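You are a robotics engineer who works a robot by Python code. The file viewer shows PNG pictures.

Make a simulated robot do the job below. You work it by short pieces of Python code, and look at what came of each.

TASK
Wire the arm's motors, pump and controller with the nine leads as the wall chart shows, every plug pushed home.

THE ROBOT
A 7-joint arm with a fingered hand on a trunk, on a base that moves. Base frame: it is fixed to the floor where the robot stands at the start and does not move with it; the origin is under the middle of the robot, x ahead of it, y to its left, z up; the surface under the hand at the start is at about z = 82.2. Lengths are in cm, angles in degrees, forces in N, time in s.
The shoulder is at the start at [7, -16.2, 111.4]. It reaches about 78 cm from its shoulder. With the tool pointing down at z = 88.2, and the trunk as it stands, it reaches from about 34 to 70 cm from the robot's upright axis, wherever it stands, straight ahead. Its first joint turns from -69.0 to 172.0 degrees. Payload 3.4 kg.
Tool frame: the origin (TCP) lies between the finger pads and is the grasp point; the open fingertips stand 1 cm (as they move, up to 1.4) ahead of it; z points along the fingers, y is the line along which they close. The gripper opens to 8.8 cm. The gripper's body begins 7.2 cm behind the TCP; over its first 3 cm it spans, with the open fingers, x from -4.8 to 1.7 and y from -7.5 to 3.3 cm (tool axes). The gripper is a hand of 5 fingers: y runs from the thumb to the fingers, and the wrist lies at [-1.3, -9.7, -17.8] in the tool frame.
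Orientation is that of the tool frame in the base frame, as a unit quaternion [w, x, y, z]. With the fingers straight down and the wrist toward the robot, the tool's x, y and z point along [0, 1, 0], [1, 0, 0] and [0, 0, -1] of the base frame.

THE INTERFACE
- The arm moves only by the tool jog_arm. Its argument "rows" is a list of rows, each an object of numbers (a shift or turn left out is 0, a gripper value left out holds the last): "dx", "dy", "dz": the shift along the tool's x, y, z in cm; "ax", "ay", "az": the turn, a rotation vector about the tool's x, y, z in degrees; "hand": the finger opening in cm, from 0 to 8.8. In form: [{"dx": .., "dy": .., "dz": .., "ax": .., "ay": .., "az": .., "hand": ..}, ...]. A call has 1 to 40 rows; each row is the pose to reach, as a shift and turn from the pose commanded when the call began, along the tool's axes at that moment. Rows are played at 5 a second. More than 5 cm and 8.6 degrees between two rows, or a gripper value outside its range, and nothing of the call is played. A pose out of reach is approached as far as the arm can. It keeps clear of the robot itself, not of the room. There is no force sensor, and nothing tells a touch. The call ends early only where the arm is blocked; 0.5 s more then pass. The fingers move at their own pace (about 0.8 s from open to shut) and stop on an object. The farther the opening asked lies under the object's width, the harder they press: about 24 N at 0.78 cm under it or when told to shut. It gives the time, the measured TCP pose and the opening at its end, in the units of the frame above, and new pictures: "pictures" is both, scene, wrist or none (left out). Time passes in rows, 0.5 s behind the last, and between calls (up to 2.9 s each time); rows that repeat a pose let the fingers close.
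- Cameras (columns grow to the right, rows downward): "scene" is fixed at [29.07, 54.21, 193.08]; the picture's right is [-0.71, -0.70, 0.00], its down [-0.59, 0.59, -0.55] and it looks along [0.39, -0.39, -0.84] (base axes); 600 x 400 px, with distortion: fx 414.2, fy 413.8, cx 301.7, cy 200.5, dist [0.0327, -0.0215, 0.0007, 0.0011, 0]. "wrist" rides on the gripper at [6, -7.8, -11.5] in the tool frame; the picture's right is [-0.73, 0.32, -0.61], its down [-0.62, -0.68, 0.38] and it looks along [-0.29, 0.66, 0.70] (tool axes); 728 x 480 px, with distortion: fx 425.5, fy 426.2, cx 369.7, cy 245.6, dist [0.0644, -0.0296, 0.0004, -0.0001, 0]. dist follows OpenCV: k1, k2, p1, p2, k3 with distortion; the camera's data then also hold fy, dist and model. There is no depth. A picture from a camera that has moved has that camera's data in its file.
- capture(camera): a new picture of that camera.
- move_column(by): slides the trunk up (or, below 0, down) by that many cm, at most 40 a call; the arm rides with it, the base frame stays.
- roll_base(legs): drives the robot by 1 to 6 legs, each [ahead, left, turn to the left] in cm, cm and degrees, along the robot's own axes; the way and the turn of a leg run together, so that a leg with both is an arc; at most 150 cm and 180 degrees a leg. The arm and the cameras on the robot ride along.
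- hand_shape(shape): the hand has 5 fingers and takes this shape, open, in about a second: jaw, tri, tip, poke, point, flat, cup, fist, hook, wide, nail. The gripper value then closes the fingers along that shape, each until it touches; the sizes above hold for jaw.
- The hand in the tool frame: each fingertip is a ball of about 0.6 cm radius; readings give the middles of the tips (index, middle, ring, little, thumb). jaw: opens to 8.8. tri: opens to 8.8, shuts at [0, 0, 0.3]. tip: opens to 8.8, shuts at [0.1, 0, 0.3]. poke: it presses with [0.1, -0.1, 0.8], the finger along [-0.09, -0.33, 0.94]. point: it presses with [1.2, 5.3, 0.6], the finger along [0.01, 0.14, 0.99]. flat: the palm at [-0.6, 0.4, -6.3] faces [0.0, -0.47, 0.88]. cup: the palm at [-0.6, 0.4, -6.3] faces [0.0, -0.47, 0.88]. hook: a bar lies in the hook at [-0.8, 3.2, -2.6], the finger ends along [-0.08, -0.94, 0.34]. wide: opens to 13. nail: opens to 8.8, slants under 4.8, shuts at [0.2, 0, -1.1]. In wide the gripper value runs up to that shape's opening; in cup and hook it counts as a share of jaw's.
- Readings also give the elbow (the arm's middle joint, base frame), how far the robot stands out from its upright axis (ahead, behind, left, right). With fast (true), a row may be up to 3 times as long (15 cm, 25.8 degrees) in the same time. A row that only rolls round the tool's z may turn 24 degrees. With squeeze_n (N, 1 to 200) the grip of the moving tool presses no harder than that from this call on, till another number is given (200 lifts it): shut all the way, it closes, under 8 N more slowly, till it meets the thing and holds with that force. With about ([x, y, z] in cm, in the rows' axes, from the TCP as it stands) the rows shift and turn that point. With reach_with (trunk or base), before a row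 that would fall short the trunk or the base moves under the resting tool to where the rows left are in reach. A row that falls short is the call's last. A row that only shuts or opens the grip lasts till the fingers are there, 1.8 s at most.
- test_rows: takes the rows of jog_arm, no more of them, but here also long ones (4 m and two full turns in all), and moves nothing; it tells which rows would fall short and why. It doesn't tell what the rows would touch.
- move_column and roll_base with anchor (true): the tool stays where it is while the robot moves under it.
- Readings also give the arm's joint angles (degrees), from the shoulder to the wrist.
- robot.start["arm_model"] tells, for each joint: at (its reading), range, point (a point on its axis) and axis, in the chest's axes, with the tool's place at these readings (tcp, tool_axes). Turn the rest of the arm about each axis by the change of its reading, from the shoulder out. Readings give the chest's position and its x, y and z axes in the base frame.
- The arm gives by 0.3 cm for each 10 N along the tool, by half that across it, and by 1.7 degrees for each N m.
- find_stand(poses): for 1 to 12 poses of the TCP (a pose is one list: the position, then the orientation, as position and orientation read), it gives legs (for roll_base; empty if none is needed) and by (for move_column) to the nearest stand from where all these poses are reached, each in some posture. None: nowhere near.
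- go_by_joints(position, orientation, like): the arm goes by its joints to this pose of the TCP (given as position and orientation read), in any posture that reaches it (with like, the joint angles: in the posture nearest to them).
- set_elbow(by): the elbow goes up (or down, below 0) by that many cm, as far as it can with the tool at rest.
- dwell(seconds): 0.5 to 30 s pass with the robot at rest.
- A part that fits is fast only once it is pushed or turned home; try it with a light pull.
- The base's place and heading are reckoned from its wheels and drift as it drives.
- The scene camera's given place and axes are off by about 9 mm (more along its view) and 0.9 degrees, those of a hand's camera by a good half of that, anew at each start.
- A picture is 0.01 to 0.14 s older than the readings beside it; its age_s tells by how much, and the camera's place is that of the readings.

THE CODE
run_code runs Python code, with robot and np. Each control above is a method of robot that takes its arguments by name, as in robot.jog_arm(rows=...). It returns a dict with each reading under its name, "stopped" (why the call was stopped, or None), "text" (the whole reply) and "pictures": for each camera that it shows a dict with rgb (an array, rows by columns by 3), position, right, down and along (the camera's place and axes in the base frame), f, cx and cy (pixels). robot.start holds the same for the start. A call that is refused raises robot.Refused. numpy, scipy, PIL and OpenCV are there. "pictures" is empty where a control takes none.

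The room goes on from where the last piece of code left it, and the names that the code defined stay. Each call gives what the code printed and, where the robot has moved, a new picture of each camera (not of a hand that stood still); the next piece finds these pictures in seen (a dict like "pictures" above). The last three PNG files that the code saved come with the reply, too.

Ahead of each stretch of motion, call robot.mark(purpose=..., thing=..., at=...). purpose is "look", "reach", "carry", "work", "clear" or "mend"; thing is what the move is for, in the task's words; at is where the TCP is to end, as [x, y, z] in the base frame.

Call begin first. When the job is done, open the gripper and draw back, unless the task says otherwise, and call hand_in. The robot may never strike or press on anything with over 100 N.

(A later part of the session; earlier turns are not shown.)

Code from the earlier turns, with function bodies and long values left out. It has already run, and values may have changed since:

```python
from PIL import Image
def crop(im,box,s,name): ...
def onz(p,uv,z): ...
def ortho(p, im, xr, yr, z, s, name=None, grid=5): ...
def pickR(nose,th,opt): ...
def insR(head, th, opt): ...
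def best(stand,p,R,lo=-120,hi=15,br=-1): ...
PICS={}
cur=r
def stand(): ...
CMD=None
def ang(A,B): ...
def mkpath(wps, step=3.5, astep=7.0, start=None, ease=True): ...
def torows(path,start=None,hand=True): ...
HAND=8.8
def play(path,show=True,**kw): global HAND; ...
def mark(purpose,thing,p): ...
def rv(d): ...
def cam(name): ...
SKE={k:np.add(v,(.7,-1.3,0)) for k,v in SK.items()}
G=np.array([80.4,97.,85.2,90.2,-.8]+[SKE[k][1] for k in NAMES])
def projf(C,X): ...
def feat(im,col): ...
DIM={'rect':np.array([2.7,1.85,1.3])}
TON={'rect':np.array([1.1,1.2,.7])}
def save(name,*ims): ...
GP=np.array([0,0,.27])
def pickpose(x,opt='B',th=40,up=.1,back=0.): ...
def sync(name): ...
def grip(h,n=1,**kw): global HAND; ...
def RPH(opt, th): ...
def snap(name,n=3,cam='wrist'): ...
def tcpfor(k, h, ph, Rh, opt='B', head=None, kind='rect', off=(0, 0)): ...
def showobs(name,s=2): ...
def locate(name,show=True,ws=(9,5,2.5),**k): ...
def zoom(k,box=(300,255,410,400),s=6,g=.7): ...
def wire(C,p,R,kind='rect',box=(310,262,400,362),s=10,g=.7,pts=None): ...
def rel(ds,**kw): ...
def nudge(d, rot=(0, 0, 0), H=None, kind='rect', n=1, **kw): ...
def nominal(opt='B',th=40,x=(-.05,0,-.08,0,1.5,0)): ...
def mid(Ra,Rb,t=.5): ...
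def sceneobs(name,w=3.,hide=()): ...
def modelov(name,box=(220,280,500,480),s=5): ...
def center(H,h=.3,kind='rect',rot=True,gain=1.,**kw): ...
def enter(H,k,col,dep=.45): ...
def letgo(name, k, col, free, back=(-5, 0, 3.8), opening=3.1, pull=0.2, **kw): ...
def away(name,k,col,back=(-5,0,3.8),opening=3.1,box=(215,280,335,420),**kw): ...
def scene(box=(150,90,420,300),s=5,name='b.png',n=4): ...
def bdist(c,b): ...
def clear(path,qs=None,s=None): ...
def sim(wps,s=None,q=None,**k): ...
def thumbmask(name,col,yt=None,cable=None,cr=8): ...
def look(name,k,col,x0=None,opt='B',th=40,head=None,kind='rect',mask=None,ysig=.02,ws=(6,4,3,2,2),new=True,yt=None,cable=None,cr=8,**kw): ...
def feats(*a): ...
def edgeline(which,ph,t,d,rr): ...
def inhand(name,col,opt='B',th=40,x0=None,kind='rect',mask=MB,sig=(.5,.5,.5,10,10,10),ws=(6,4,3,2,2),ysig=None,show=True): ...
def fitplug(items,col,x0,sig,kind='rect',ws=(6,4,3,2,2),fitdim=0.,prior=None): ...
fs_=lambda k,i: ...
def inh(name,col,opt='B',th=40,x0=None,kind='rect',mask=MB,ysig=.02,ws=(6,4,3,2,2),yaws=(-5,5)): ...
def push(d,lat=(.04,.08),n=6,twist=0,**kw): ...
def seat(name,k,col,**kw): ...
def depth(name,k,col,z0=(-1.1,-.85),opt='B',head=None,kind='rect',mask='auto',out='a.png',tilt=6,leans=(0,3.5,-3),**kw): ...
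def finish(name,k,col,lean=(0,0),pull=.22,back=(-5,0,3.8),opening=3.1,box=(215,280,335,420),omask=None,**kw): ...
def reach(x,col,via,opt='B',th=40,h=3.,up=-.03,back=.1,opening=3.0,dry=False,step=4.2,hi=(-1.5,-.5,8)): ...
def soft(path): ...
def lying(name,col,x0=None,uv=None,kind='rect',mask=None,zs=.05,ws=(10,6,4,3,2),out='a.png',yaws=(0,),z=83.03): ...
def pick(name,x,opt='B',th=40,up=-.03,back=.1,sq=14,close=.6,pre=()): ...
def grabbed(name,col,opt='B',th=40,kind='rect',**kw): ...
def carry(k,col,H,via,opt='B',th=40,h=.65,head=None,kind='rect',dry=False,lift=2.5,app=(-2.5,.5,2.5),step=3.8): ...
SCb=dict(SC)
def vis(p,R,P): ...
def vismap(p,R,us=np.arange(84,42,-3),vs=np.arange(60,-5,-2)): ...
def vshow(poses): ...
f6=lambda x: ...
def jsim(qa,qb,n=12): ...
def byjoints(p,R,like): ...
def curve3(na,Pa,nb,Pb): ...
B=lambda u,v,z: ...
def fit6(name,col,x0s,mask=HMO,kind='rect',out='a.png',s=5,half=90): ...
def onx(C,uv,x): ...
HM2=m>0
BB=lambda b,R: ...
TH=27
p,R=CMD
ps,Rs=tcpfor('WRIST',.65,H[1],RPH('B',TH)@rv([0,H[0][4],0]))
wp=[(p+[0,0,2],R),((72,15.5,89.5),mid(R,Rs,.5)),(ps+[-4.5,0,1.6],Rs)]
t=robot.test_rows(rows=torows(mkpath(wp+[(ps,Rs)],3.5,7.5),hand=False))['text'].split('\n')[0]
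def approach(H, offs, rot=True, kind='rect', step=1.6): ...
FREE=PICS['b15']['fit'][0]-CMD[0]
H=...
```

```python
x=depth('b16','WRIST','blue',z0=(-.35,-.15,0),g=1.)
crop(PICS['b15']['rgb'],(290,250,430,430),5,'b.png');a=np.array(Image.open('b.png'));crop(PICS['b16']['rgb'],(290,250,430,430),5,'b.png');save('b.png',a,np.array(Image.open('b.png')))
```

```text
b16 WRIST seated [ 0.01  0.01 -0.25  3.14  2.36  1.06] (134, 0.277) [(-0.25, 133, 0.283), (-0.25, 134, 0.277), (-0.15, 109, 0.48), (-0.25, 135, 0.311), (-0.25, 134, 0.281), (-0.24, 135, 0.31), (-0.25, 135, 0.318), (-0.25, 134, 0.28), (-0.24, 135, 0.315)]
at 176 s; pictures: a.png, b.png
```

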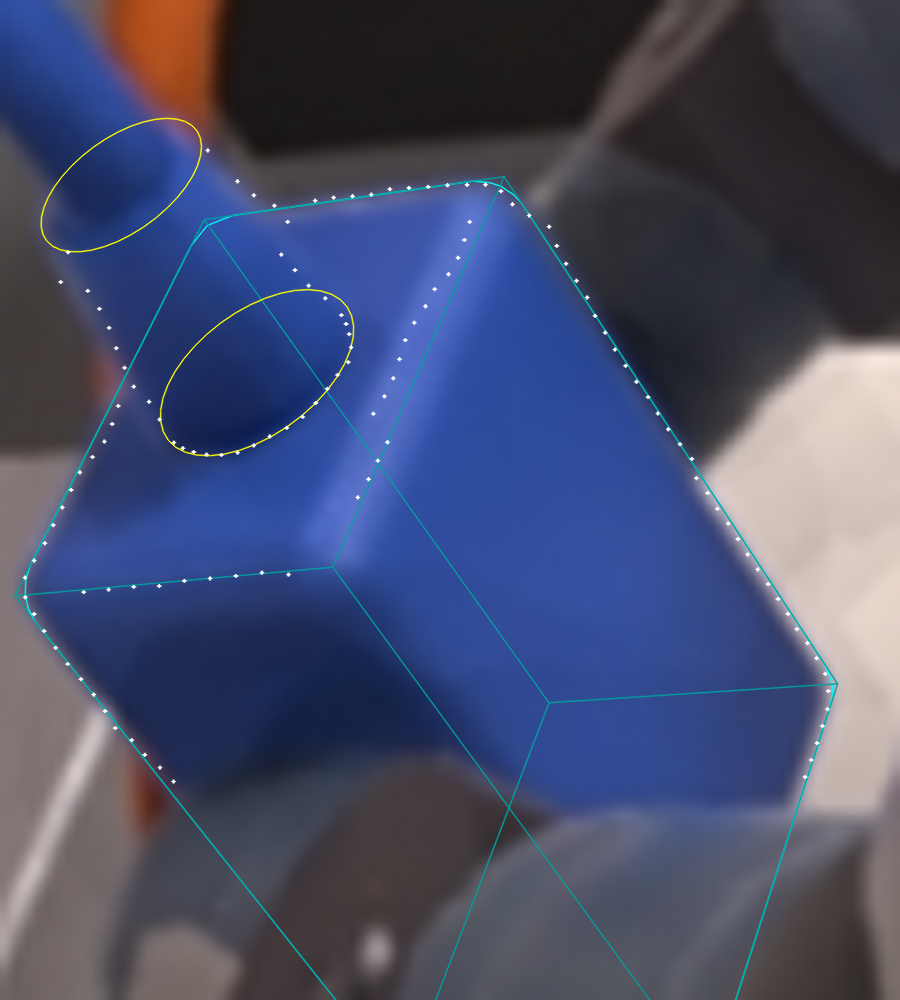

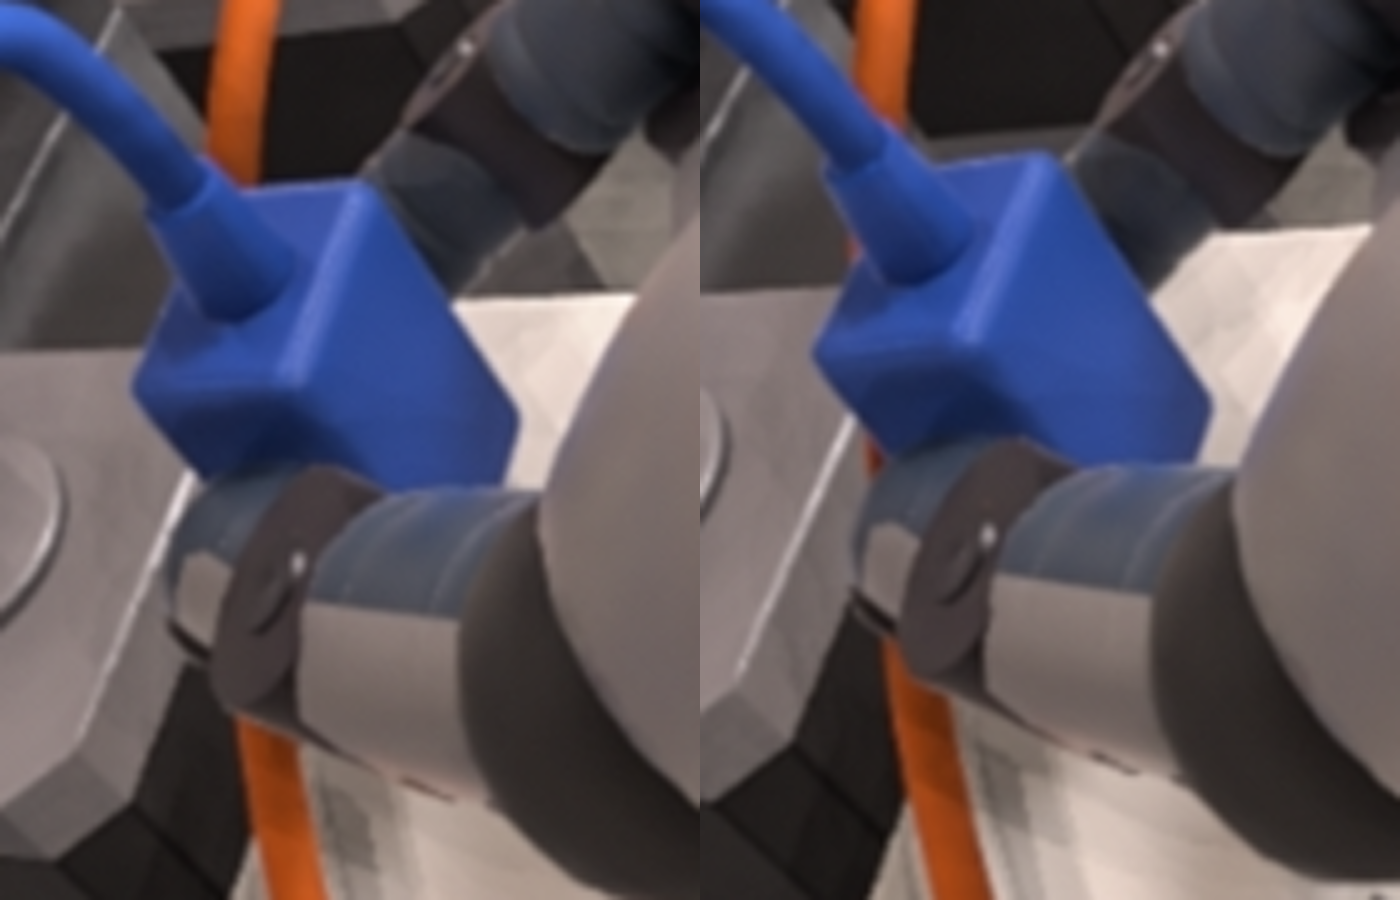

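```python
C=cam('b16');F=feat(C['rgb'],'orange')
for y in(150,180,210,240,262,400,420,440,460,475):
    r=F[y-1:y+2,300:400].mean(0);i=r.argmax();m=r>r[i]*.5;a=i;b=i
    while a>0 and m[a-1]: a-=1
    while b<99 and m[b+1]: b+=1
    print(y,300+(a+b)/2,b-a+1,[(onz(C,(300+(a+b)/2,y),z)-SKE['WRIST']).round(1).tolist()+[round(float((onz(C,(300+(a+b)/2,y),z)-C['position'])@C['along']),1)] for z in(86,87,88,89)])
print(projf(C,SKE['WRIST']+np.array([[.9,0,.2],[.9,0,1],[.9,0,2],[.9,0,3]])))
```

```text
150 356.5 12 [[6.9, -17.0, 0.3, 30.4], [5.7, -14.9, 1.3, 27.9], [4.5, -12.9, 2.3, 25.4], [3.2, -10.9, 3.3, 22.8]]
180 344.0 11 [[6.6, -13.3, 0.3, 27.9], [5.4, -11.6, 1.3, 25.5], [4.2, -9.8, 2.3, 23.2], [3.0, -8.1, 3.3, 20.9]]
210 336.0 11 [[6.0, -10.1, 0.3, 25.4], [4.8, -8.6, 1.3, 23.3], [3.7, -7.2, 2.3, 21.2], [2.5, -5.7, 3.3, 19.1]]
240 328.5 12 [[5.4, -7.4, 0.3, 23.3], [4.3, -6.1, 1.3, 21.4], [3.2, -4.9, 2.3, 19.5], [2.1, -3.7, 3.3, 17.5]]
262 326.5 12 [[4.8, -5.6, 0.3, 21.9], [3.7, -4.5, 1.3, 20.1], [2.7, -3.4, 2.3, 18.2], [1.6, -2.3, 3.3, 16.4]]
400 335.0 13 [[1.3, 1.7, 0.3, 15.3], [0.5, 2.2, 1.3, 14.1], [-0.2, 2.7, 2.3, 12.8], [-1.0, 3.2, 3.3, 11.5]]
420 340.0 11 [[0.8, 2.4, 0.3, 14.6], [0.1, 2.8, 1.3, 13.4], [-0.7, 3.2, 2.3, 12.2], [-1.4, 3.7, 3.3, 11.0]]
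440 345.5 12 [[0.4, 3.0, 0.3, 14.0], [-0.3, 3.4, 1.3, 12.8], [-1.0, 3.8, 2.3, 11.7], [-1.7, 4.1, 3.3, 10.5]]
460 353.0 13 [[-0.1, 3.5, 0.3, 13.4], [-0.8, 3.9, 1.3, 12.3], [-1.4, 4.2, 2.3, 11.2], [-2.1, 4.6, 3.3, 10.0]]
475 359.5 14 [[-0.5, 3.9, 0.3, 12.9], [-1.1, 4.2, 1.3, 11.9], [-1.8, 4.5, 2.3, 10.8], [-2.4, 4.8, 3.3, 9.7]]
[[360.08 360.82]
 [350.59 348.8 ]
 [337.95 332.82]
 [324.35 315.67]]
at 176 s; pictures: none, as the robot has not moved
```

```python
push(1.9,lat=(.0,.17),twist=-1.5);x=seat('b17','WRIST','blue',g=1.)
```

```text
t 177.3 p [80.09 19.68 86.89] w 1.37 q [-7.6, 0.6, 29.9, 81.8, -72.4, -38.8, 165.5] stop None
  err [-0.2  -0.39  0.94] [-0.34 -1.   -0.39]
  b17 156 med 0.09 [ 0.02  0.04  0.01 -0.02  0.05 -0.01] +- [0.02 0.01 0.01]
  load [-0.07 -0.25  1.04] fingers [-0.12 -1.31  1.25] [0.12 1.   1.92] chest [-0.0033, 0.0001]
b17 WRIST seated [ 0.01  0.   -0.61  4.75  1.08  0.63] (104, 0.287) [(-1.05, 55, 0.283), (-0.89, 69, 0.253), (-0.88, 48, 0.341), (-0.81, 68, 0.27), (-0.61, 104, 0.287), (-0.51, 52, 0.333)]
at 177 s; pictures: scene, wrist, a.png
```

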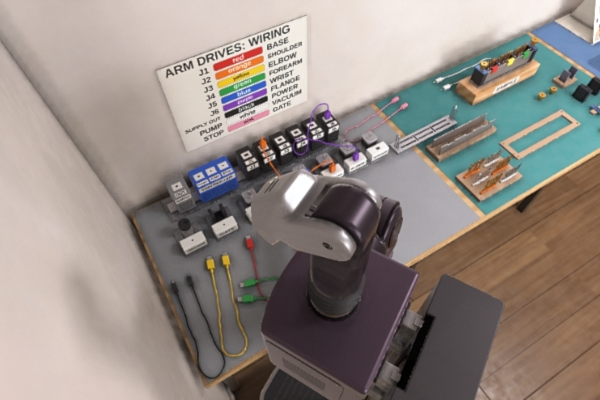

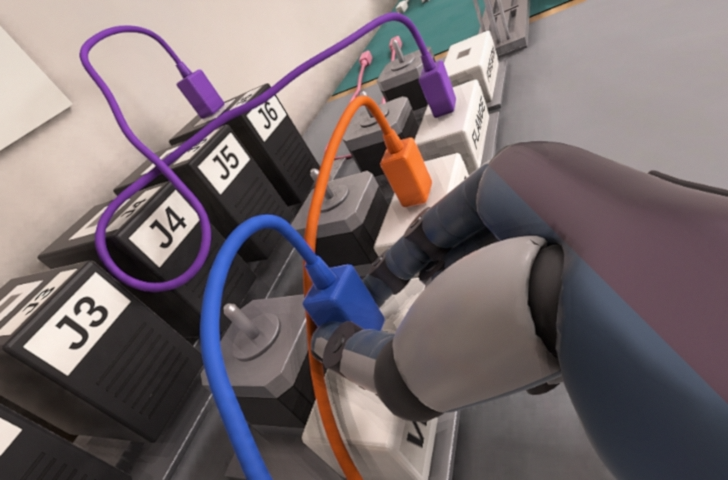

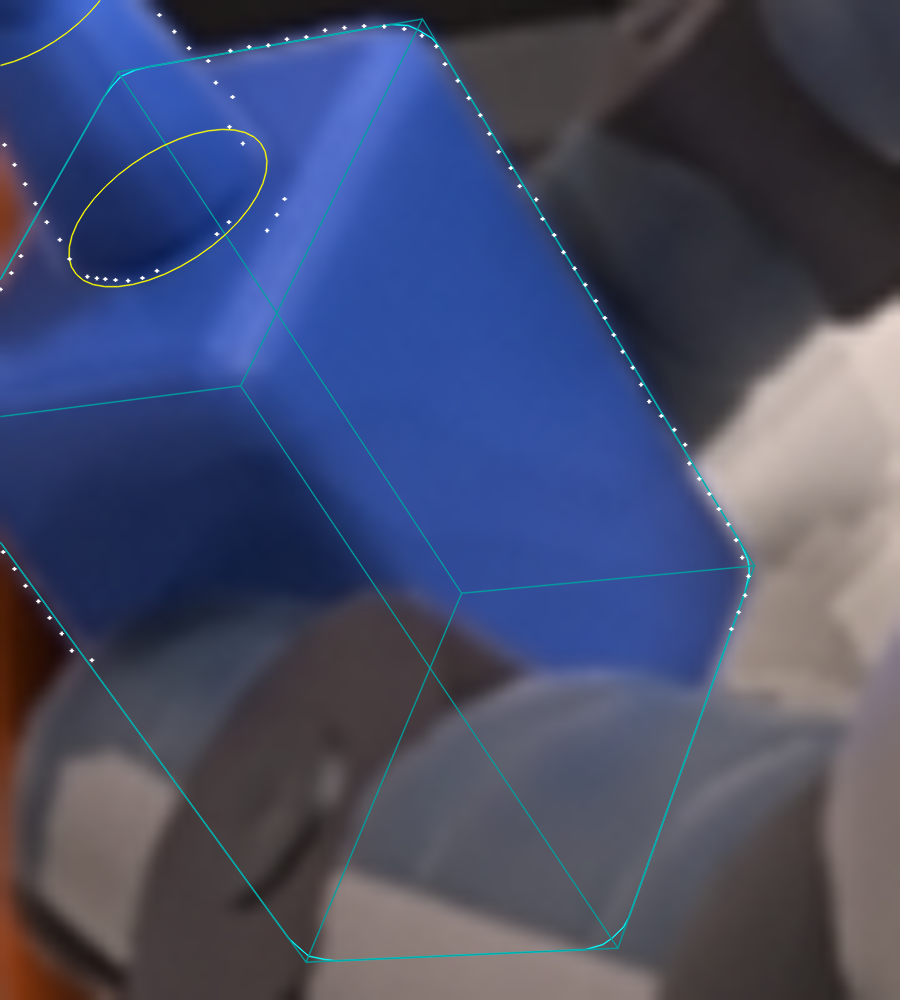

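```python
rel([(0,.2,.15),(0,.4,.15),(0,.5,0),(0,.5,-.15)]);x=seat('b18','WRIST','blue',z0=(-1.1,-.85,-.6),g=1.,box=(290,245,400,362),s=8)
```

```text
t 178.3 p [80.1  19.93 86.81] w 1.44 q [-7.2, 0.2, 29.6, 81.5, -73.3, -39.4, 165.8] stop None
  err [-0.19 -0.64  1.01] [-0.48 -0.92 -0.62]
  b18 150 med 0.08 [ 0.03  0.06  0.03  0.01 -0.01  0.08] +- [0.02 0.01 0.01]
  load [-0.06 -0.47  1.09] fingers [-0.06 -1.38  1.03] [0.1  0.99 1.81] chest [-0.0034, -0.0007]
b18 WRIST seated [ 0.    0.   -0.63  3.75  0.36  0.38] (117, 0.285) [(-1.02, 68, 0.212), (-0.91, 73, 0.199), (-0.95, 57, 0.332), (-0.61, 113, 0.365), (-0.64, 116, 0.303), (-0.57, 70, 0.218), (-0.63, 117, 0.285), (-0.64, 117, 0.299), (-0.6, 116, 0.312)]
at 178 s; pictures: scene, wrist, a.png
```

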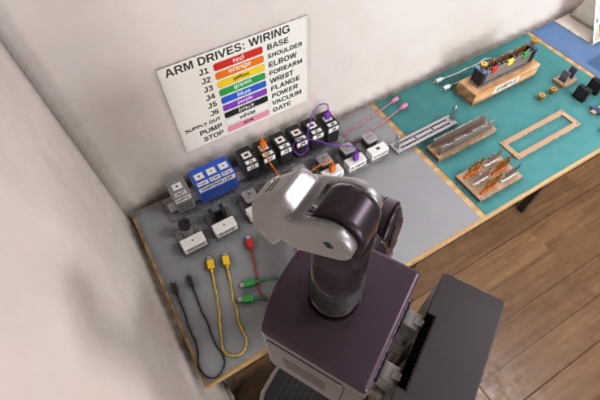

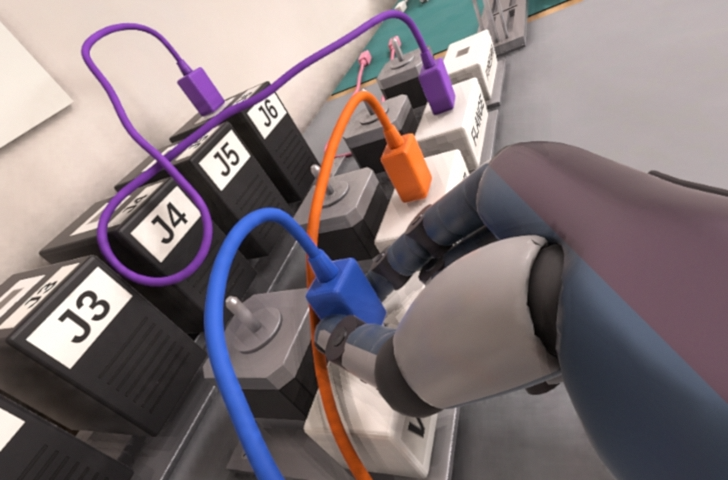

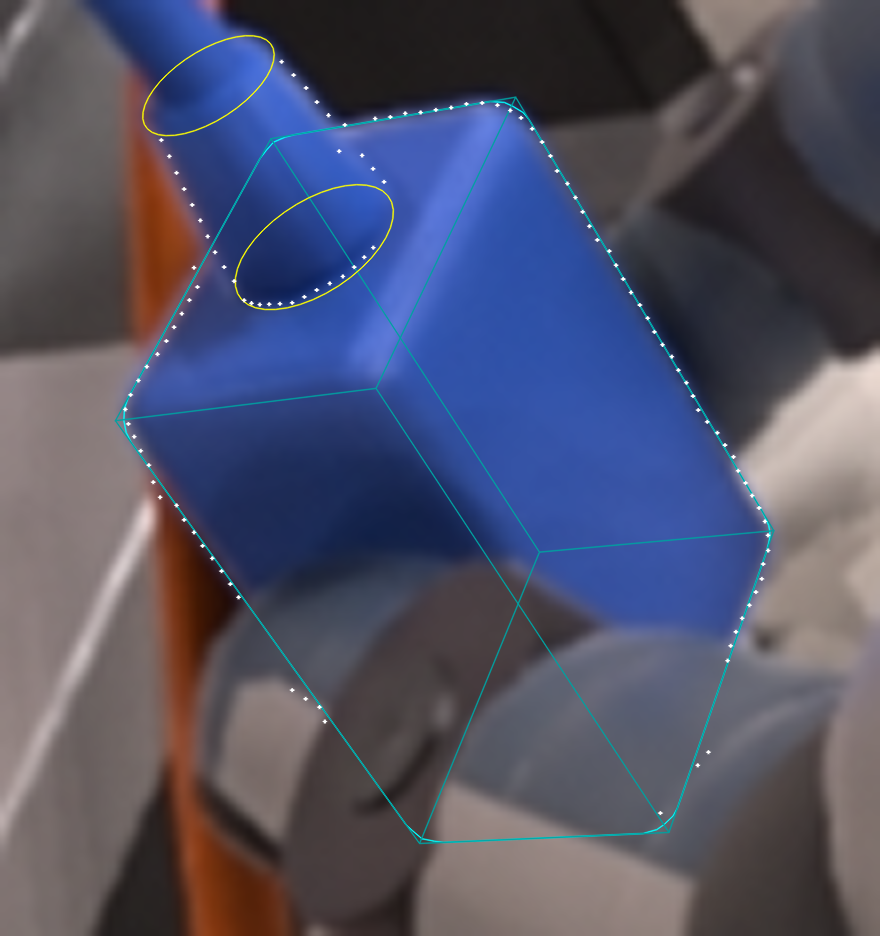

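```python
pm,Rm=PICS['b18']['fit'];p,R=CMD;p1=pm-FREE+[0,.1,.1]
R2=insR(G[4],45,'B');p2=SKE['WRIST']+[0,0,2.1]-R2@GP-FREE
mark('mend','blue lead plug into WRIST',p2)
play([((p+p1)/2,R,HAND),(p1,R,HAND),(p1,R,2.7),(p1*.6+p2*.4+[0,0,.2],mid(R,R2,.35),2.7),(p1*.25+p2*.75,mid(R,R2,.7),2.7),(p2,R2,2.7),(p2,R2,2.7)],squeeze_n=14)
x=seat('b19','WRIST','blue',z0=(-.9,-.6,-.4),g=1.,mask=HM2,box=(300,255,410,385),s=7)
```

```text
t 180.7 p [80.33 19.64 88.09] w 2.83 q [-9.6, 9.2, 23.0, 94.7, -38.0, -60.8, 127.9] stop None
  err [-0.02 -0.08  0.1 ] [ 0.26 -0.23 -0.4 ]
  b19 261 med 0.14 [ 0.    0.01 -0.08  0.07 -0.02  0.03] +- [0.01 0.01 0.01]
  load [0.08 0.07 0.04] fingers [-0.01 -1.92  2.1 ] [0.08 2.04 2.13] chest [0.0002, -0.0015]
b19 WRIST seated [-0.01 -0.   -0.67 -0.59  2.33  0.05] (127, 0.283) [(-0.73, 128, 0.399), (-0.76, 130, 0.484), (-0.81, 98, 0.332), (-0.71, 127, 0.335), (-0.72, 129, 0.401), (-0.68, 127, 0.284), (-0.69, 128, 0.329), (-0.72, 128, 0.349), (-0.67, 127, 0.283)]
at 181 s; pictures: scene, wrist, a.png
```

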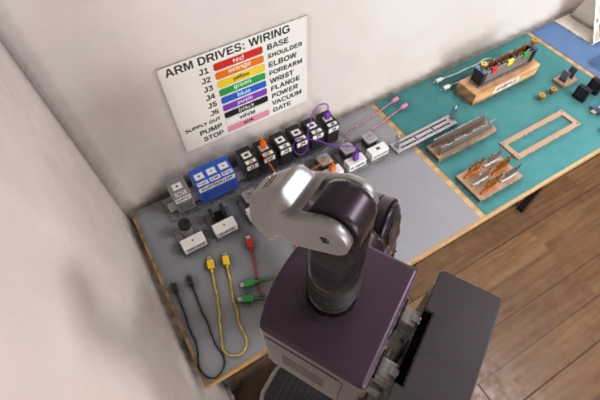

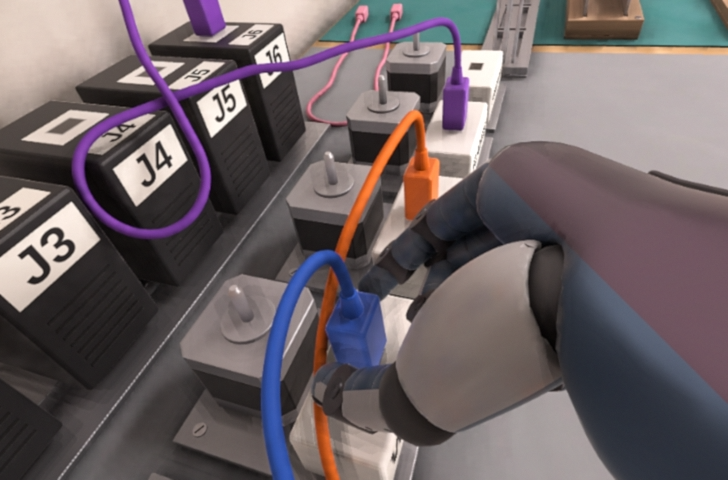

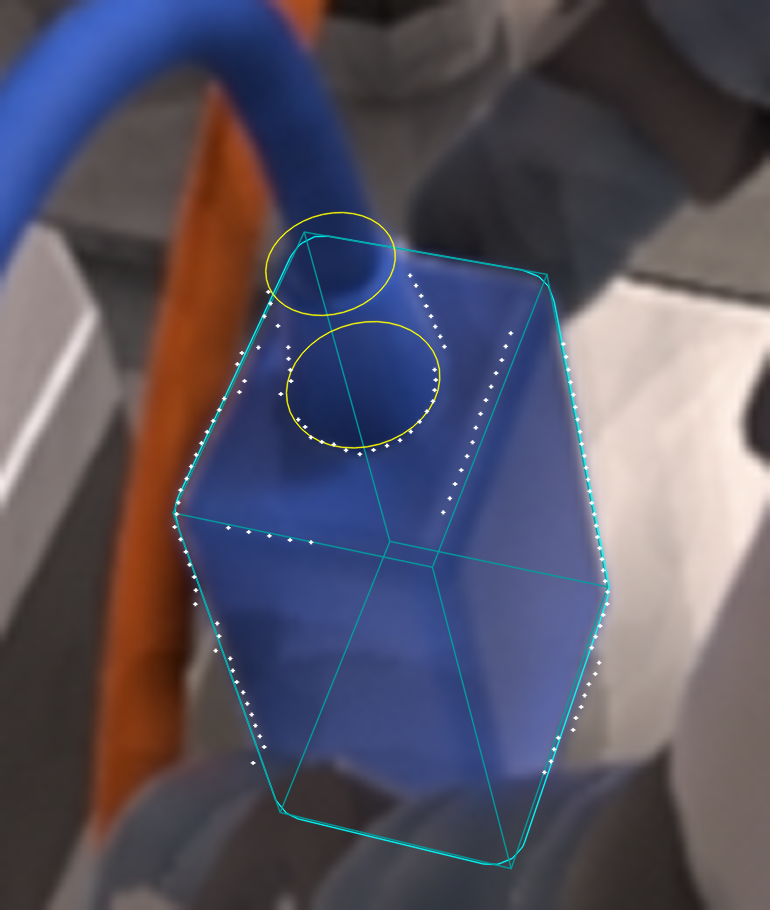

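```python
FREE=PICS['b19']['fit'][0]-CMD[0];mark('work','blue lead plug into WRIST',CMD[0]-[0,0,.5])
grip(0.,squeeze_n=200);push(1.45,lat=(.0,.14),n=5);x=seat('b20','WRIST','blue',z0=(-1.1,-.85,-.6),g=1.,box=(300,250,410,372),s=8)
```

```text
t 182.2 p [80.34 19.6  88.06] w 1.04 q [-9.6, 9.2, 23.1, 94.6, -38.1, -60.7, 128.0] stop None
  tips [0.06, 1.34, 0.32] [0.0, -1.11, 0.28]
t 183.6 p [80.15 19.72 87.35] w 1.09 q [-10.3, 11.7, 19.8, 92.4, -38.5, -61.0, 133.0] stop None
  err [-0.2  -0.21  0.81] [ 0.02 -0.88 -0.53]
  b20 261 med 0.15 [ 0.06  0.05 -0.05  0.02 -0.02  0.08] +- [0.01 0.01 0.01]
  load [-0.1  -0.16  0.79] fingers [ 0.06 -1.21  1.53] [0.17 1.2  1.7 ] chest [-0.002, -0.0006]
b20 WRIST seated [-0.   -0.   -1.08 -0.89  1.21 -0.53] (114, 0.265) [(-1.1, 114, 0.279), (-1.12, 115, 0.297), (-1.08, 114, 0.271), (-1.1, 115, 0.28), (-1.13, 78, 0.171), (-1.08, 114, 0.265), (-1.04, 94, 0.237), (-1.07, 78, 0.49), (-1.08, 114, 0.277)]
at 184 s; pictures: scene, wrist, a.png
```

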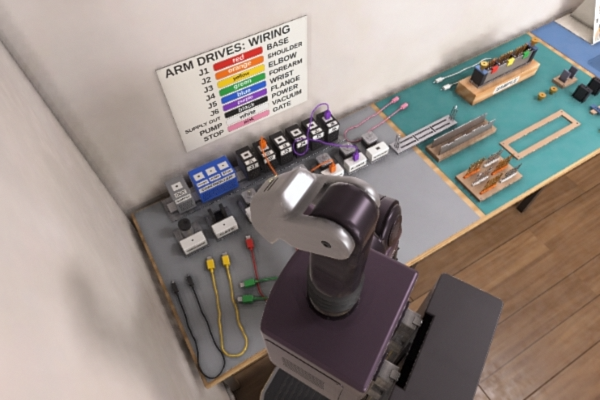

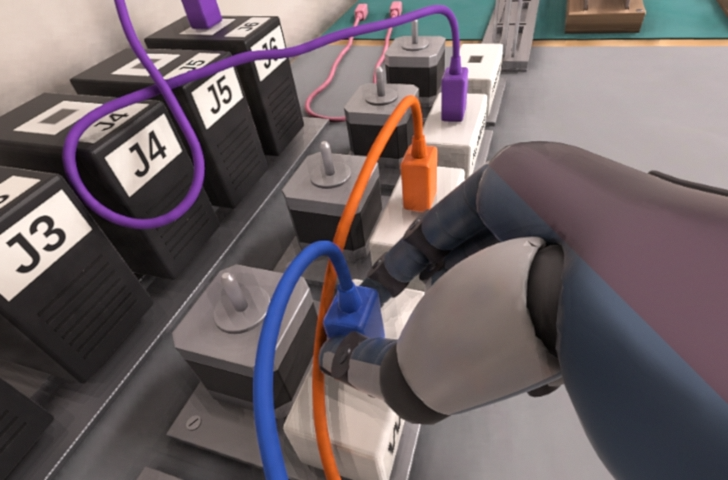

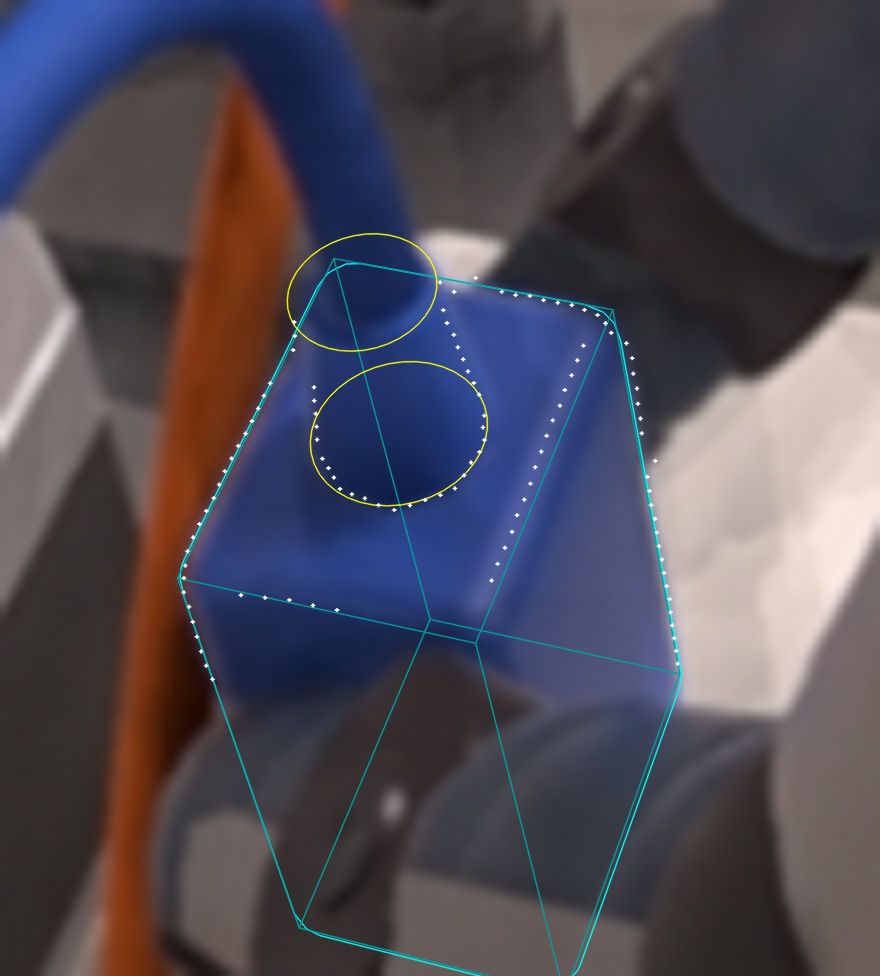

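```python
x=finish('b20','WRIST','blue',lean=(0,.08),pull=.35,g=1.,back=(-4.5,0,4.2))
```

```text
t 184.7 p [80.39 19.84 87.62] w 0.99 q [-10.6, 11.6, 20.2, 94.3, -37.2, -62.5, 131.1] stop None
  err [ 0.13 -0.01 -0.21] [ 0.4  -0.17 -0.45]
  pull [ 0.2   0.04 -0.2 ]
t 186.6 p [75.75 19.78 92.12] w 3.34 q [-19.3, 9.3, 21.4, 111.8, -34.5, -70.0, 125.9] stop None
  err [-0.01 -0.07  0.09] [ 0.08 -0.1  -0.58]
  b20z 266 med 0.14 [-0.05  0.1   0.07 -0.01 -0.03  0.05] +- [0.02 0.01 0.02]
  load [-0.11 -0.02  0.16] fingers [-4.71 -2.06  6.33] [-4.66  2.49  6.41] chest [-0.0001, -0.0016]
b20z WRIST seated [ 0.01  0.01 -1.16 -0.95  1.52  0.68] (161, 0.299) [(-1.15, 161, 0.32), (-1.16, 161, 0.308), (-1.15, 161, 0.322), (-1.16, 161, 0.299)]
at 187 s; pictures: scene, wrist, a.png
```

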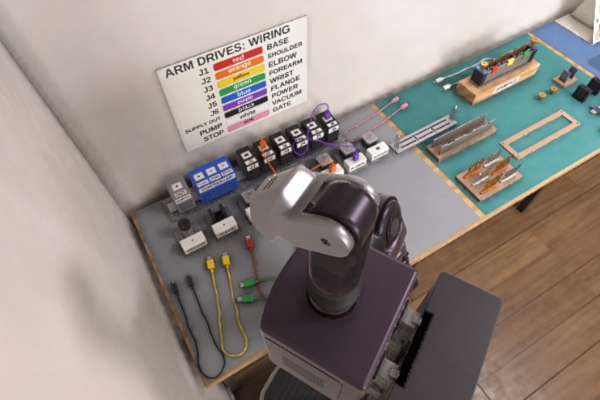

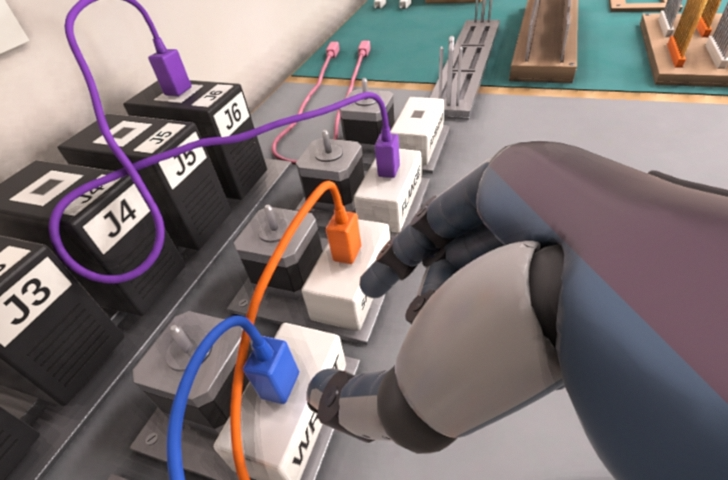

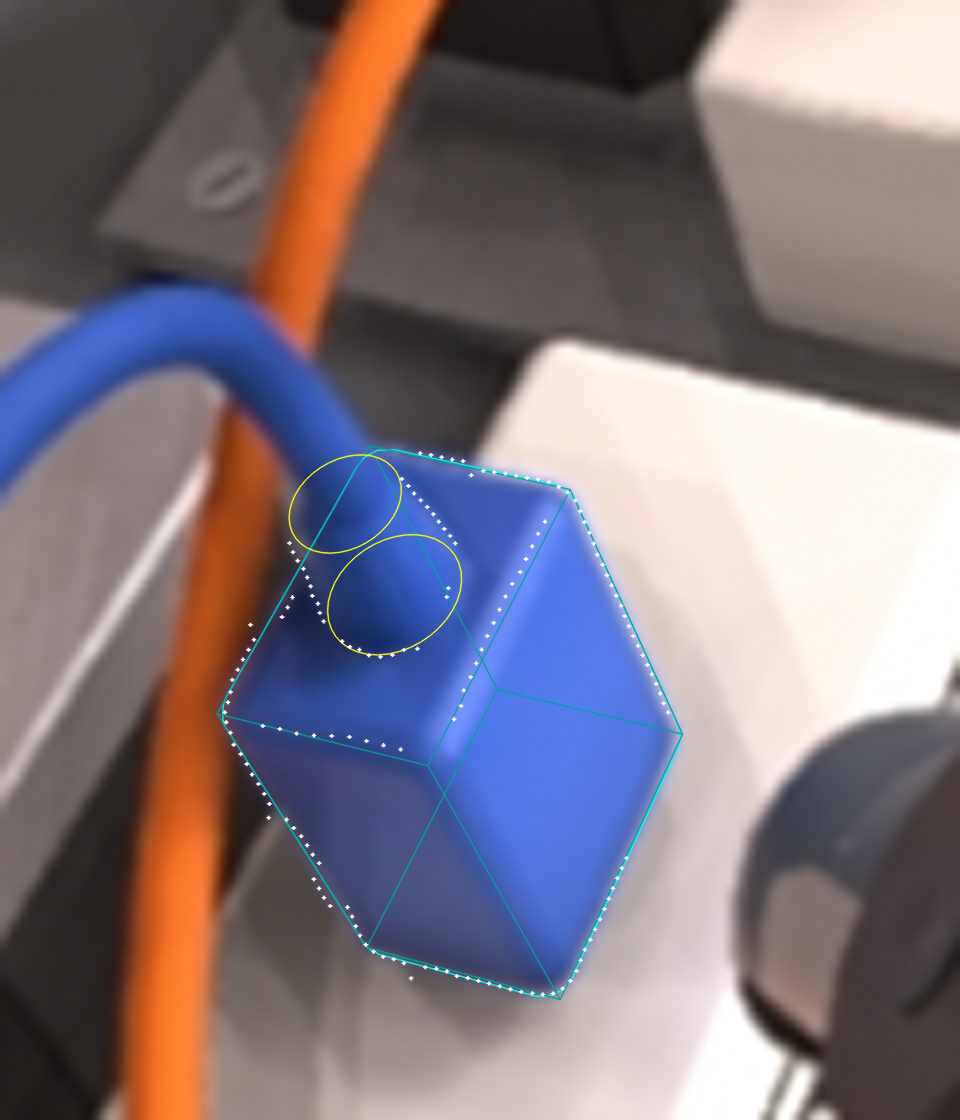

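```python
C=cam('b10');print([onz(C,a,z).round(1) for a,z in(((62,155),83.7),((55,352),83.7),((15,450),83.4))])
im=scene((190,200,330,360),6,'b.png');save('a.png',ortho(SCb,im,(40,84),(20,75),82.6,16))
```

```text
[array([62.6, 17.8, 83.7]), array([60.1, 17.2, 83.7]), array([58.9, 17.1, 83.4])]
at 187 s; pictures: b.png, a.png
```

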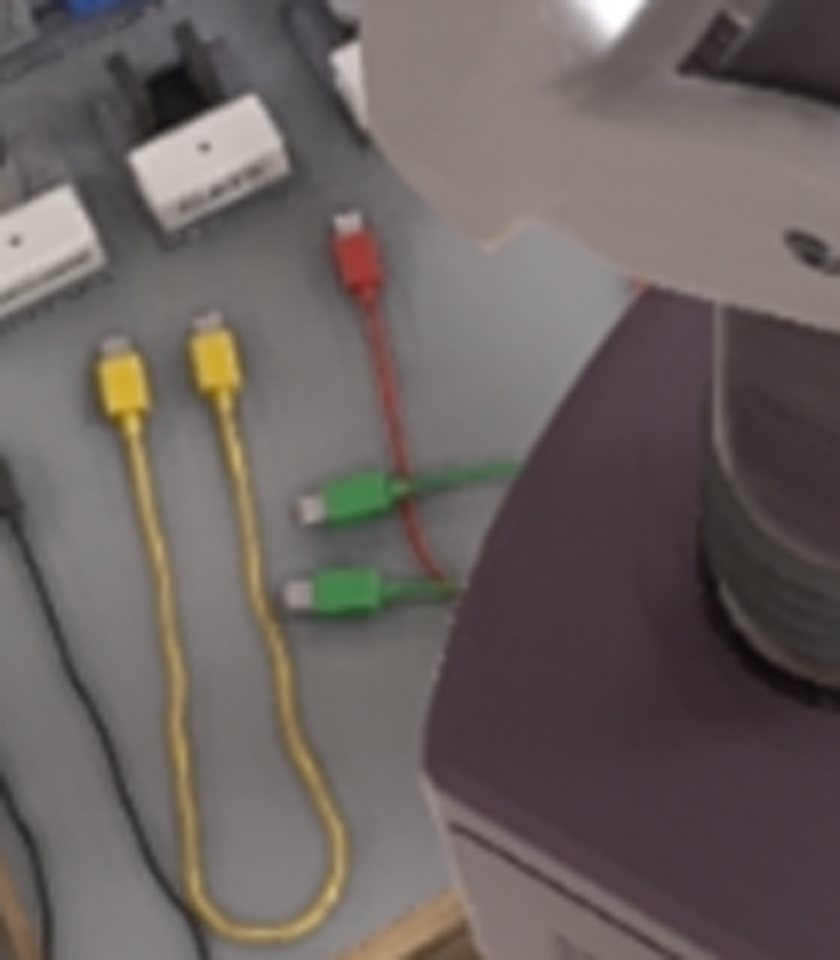

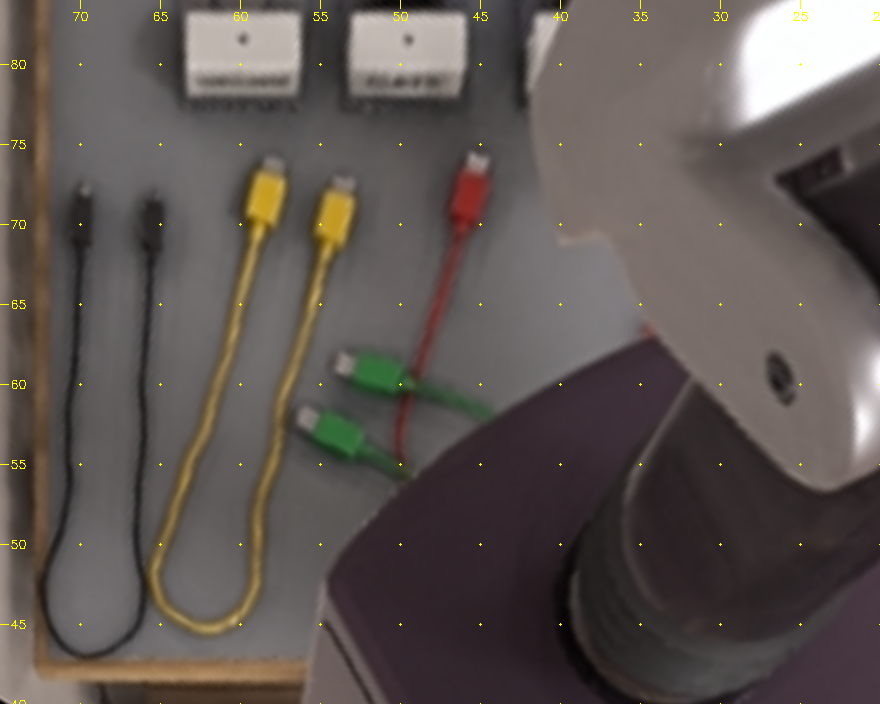

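```python
def findview(P,goal,n=4000,ur=(52,80),vr=(10,50),zr=(89,104),hr=(-200,-60),seed=0,mm=6):
    rg=np.random.default_rng(seed);p0,R0=CMD;o=[];s=stand()
    for i in range(n):
        p=np.array([rg.uniform(*ur),rg.uniform(*vr),rg.uniform(*zr)]);hd,th=rg.uniform(*hr),rg.uniform(-25,45);R=pickR(hd,th,'B');f=vis(p,R,P).mean()
        if f<.8: continue
        c=max(np.linalg.norm(p-p0)/4,ang(R,R0)/7.5)+max(np.linalg.norm(p-goal[0])/4,ang(R,goal[1])/7.5)+.1*(np.linalg.norm(p-p0)+np.linalg.norm(p-goal[0]));o.append((c+30*(1-f),f,p,hd,th,R))
    o.sort(key=lambda a:a[0]);out=[]
    for a in o:
        m,q,sw=best(s,a[2],a[5],hi=10)
        if m>mm: out.append(a);print(round(a[0],1),round(a[1],2),a[2].round(1),round(a[3]),round(a[4]),round(m),q.round(),sw)
        if len(out)>5: break
    return out
sync('b20z');P=[(u,v,83) for u in(58,63,68,73) for v in(18,24,30,36,40)]
o=findview(P,pickpose([61.3,18.3,83,-165],'B',38),n=12000)
```

```text
25.8 0.8 [54.  32.6 90.1] -133 -11 6 [-50.   9.  -5. 138. -35. -75.  91.] -10.0
27.0 0.8 [52.8 32.8 90.4] -130 -21 7 [-56.  26. -15. 137. -41. -69. 117.] -120.0
28.1 0.85 [55.  47.4 97. ] -200 -6 6 [  90.   15. -134.  120.   99.  -75. -121.] -120.0
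30.5 0.85 [55.  20.5 95.4] -100 -18 11 [-54.  -5.  54. 133.  57. -55.  -2.] -70.0
31.6 1.0 [ 54.8  16.  100.7] -78 -11 9 [-54.   6.  69. 130.  78. -72. -24.] -65.0
31.7 0.85 [53.5 19.4 91. ] -94 -17 16 [-50.  -6.  55. 122.  65. -55. -21.] -70.0
at 187 s; pictures: none, as the robot has not moved
```

```python
P=[(61,18,83),(63,22,83),(63,28,83),(63,34,83),(67,24,83),(67,30,83),(67,35,83),(71,28,83),(71,34,83),(60,32,83),(75,30,83)]
o=findview(P,pickpose([61.3,18.3,83,-165],'B',38),n=20000,ur=(54,74),vr=(10,40),zr=(89,101),mm=5)
vshow([(a[2],a[5]) for a in o[:4]])
for hd in(-165,-140,-100): print(hd,[round(float(best(stand(),*pickpose([61.3,18.3,83,hd],'B',th),hi=30)[0])) for th in(30,35,40,45)])
```

```text
20.1 0.91 [56.8 28.4 90.7] -144 -16 7 [-50.   9.   5. 137. -28. -72.  98.] -45.0
21.0 0.91 [55.  29.5 90.2] -139 -9 6 [-49.   2.   5. 138. -30. -74.  84.] -25.0
21.7 0.91 [55.4 27.  89.9] -133 -11 7 [-55.  25.  -0. 137. -25. -73. 102.] -85.0
21.9 0.91 [56.5 27.1 90.5] -132 -14 7 [-56.  35.  -4. 137. -25. -72. 114.] -100.0
22.3 0.82 [54.5 27.5 91.2] -156 -18 5 [-51.   1.   5. 139. -34. -75. 103.] -30.0
22.8 0.82 [57.5 29.5 91.4] -148 -25 7 [-51.  15.  -1. 137. -34. -72. 115.] -50.0
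v 60..-4
84 ..............###################  .......................##########  ....................#############  ..............###################
81 .............####################  ..................###############  ................#################  ...........######################
78 .............####################  .............####################  .............####################  ............#####################
75 .............####################  ............#####################  ............#####################  ............#####################
72 ............#####################  ............#####################  ............##################...  ............###############......
69 ............#####################  ............##################...  ............##############.......  ............############.........
66 ............#############........  ...........##############........  ............############.........  ............##########...........
63 ...........##########............  ...........###########...........  ............#########............  ............########.............
60 ...........#######...............  ...........########..............  ............######.#.............  ............######...............
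57 .............###.................  ...........######................  ............######...............  ............#####................
54 ...............#.................  ............####.................  .............####................  ...............##................
51 .................................  .................................  .................................  .................................
48 .................................  .................................  .................................  .................................
45 .................................  .................................  .................................  .................................
-165 [-8, -10, -12, -11]
-140 [-1, -4, -5, -7]
-100 [23, 22, 21, 20]
at 187 s; pictures: none, as the robot has not moved
```

```python
ph=np.array([57.,28.5,91.]);Rh=pickR(-144,-15,'B');m,qh,sw=best(stand(),ph,Rh,lo=-45,hi=-20);print(m,qh,sw);jsim(cur['joint angles'],qh,5)
mark('look','blue lead',ph);r=byjoints(ph,Rh,qh);snap('b21');locate('b21');C=cam('b21');save('a.png',ortho(C,C['rgb'],(52,86),(5,45),82.7,22))
```

```text
5.901675834201569 [-48.32   7.63   5.51 138.1  -27.52 -74.53  94.41] -40.0
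0.00 tcp [75.5 19.9 92.2] z [ 0.25  0.3  -0.92] wrist [ 62.  30. 104.] elb [ 36.  25. 104.]
0.20 tcp [72.3 21.8 91.4] z [ 0.11  0.28 -0.95] wrist [ 59.  31. 104.] elb [ 34.  24. 104.]
0.40 tcp [68.8 23.6 90.9] z [-0.02  0.24 -0.97] wrist [ 56.  31. 104.] elb [ 31.  23. 106.]
0.60 tcp [65.  25.3 90.6] z [-0.15  0.2  -0.97] wrist [ 53.  32. 105.] elb [ 29.  22. 107.]
0.80 tcp [61.1 27.  90.6] z [-0.27  0.15 -0.95] wrist [ 50.  33. 106.] elb [ 26.  21. 109.]
1.00 tcp [57.  28.6 91. ] z [-0.39  0.1  -0.92] wrist [ 47.  33. 108.] elb [ 24.  20. 111.]
t 188.2 p [56.76 28.44 90.96] w 3.31 q [-48.6, 6.9, 5.7, 138.3, -27.9, -74.0, 94.1] stop None
  err [-0.24 -0.06 -0.04] 0.22228130960754156
  b21 44 med 0.09 [ 0.07  0.08 -0.    0.08  0.02  0.01] +- [0.05 0.03 0.05]
at 188 s; pictures: scene, wrist, a.png
```

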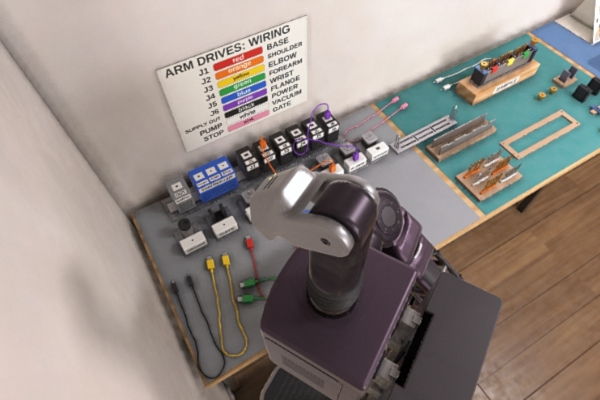

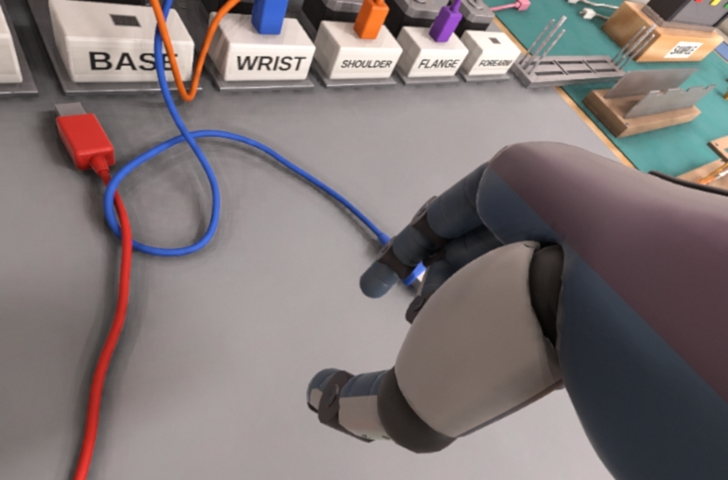

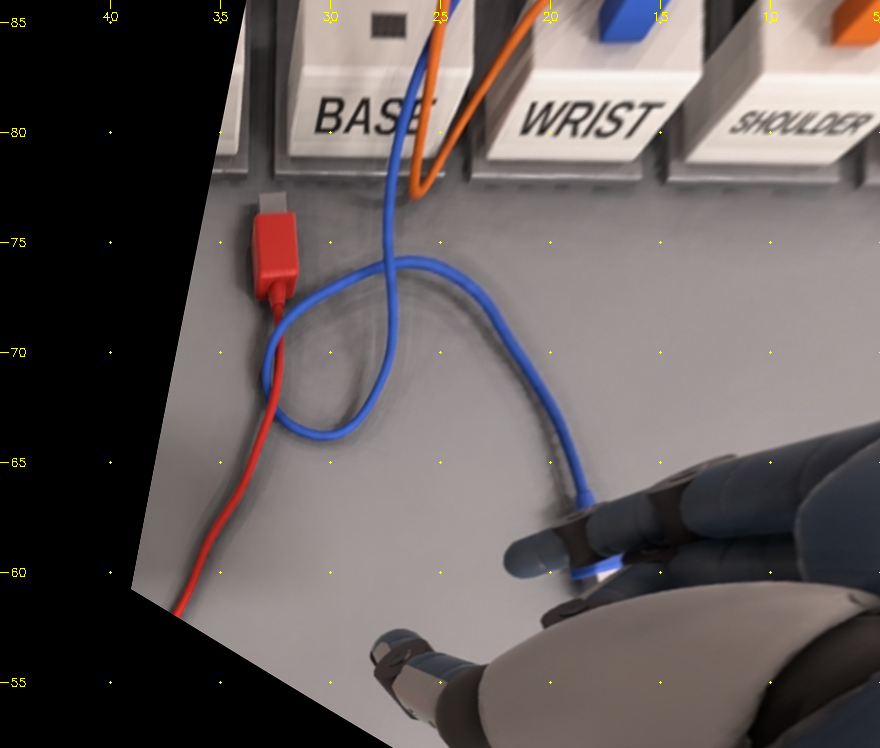

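```python
xr=lying('b21','red',0,uv=(86,140),yaws=(-10,5),out='a.png');xr[2]=83.0
sync('b21');p,R=pickpose(xr,'B',42);print(best(stand(),p,R),ang(CMD[1],R))
ph=p+[0,0,3.2];m,qh,sw=best(stand(),ph,R,lo=-70,hi=-10);print(m,qh,sw);jsim(cur['joint angles'],qh,8)
```

```text
b21 red [74.   32.59 83.01  3.62] (156, 0.214) [0.02 0.   0.02 0.18] [(4, (156, 0.217)), (4, (156, 0.214))]
(np.float64(53.40058788100046), array([  -7.41,   65.1 ,  -47.67,   90.6 , -110.15,  -12.48,  107.53]), np.float64(-120.0)) 151.79378145730885
39.22356584292049 [ -26.78   29.46   15.12   98.35   77.94  -38.39 -114.68] -60.0
0.00 tcp [56.9 28.6 91.1] z [-0.38  0.1  -0.92] wrist [ 46.  33. 108.] elb [ 23.  20. 111.]
0.12 tcp [56.4 30.6 87.7] z [-0.54 -0.15 -0.83] wrist [ 48.  32. 106.] elb [ 25.  20. 110.]
0.25 tcp [56.3 32.  85.3] z [-0.51 -0.4  -0.76] wrist [ 50.  31. 105.] elb [ 27.  19. 109.]
0.38 tcp [57.  32.8 83.8] z [-0.34 -0.59 -0.74] wrist [ 52.  30. 103.] elb [ 29.  18. 109.]
0.50 tcp [58.6 33.4 82.9] z [-0.07 -0.66 -0.75] wrist [ 54.  29. 102.] elb [ 31.  18. 108.]
0.62 tcp [61.2 33.7 82.7] z [ 0.24 -0.62 -0.74] wrist [ 56.  27. 101.] elb [ 33.  17. 108.]
0.75 tcp [64.8 33.8 83.2] z [ 0.53 -0.51 -0.68] wrist [ 59.  26. 101.] elb [ 35.  16. 108.]
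0.88 tcp [69.1 33.5 84.4] z [ 0.77 -0.37 -0.52] wrist [ 61.  24. 101.] elb [ 37.  16. 108.]
1.00 tcp [73.9 32.6 86.5] z [ 0.93 -0.25 -0.28] wrist [ 64.  22. 101.] elb [ 39.  15. 108.]
at 188 s; pictures: a.png
```

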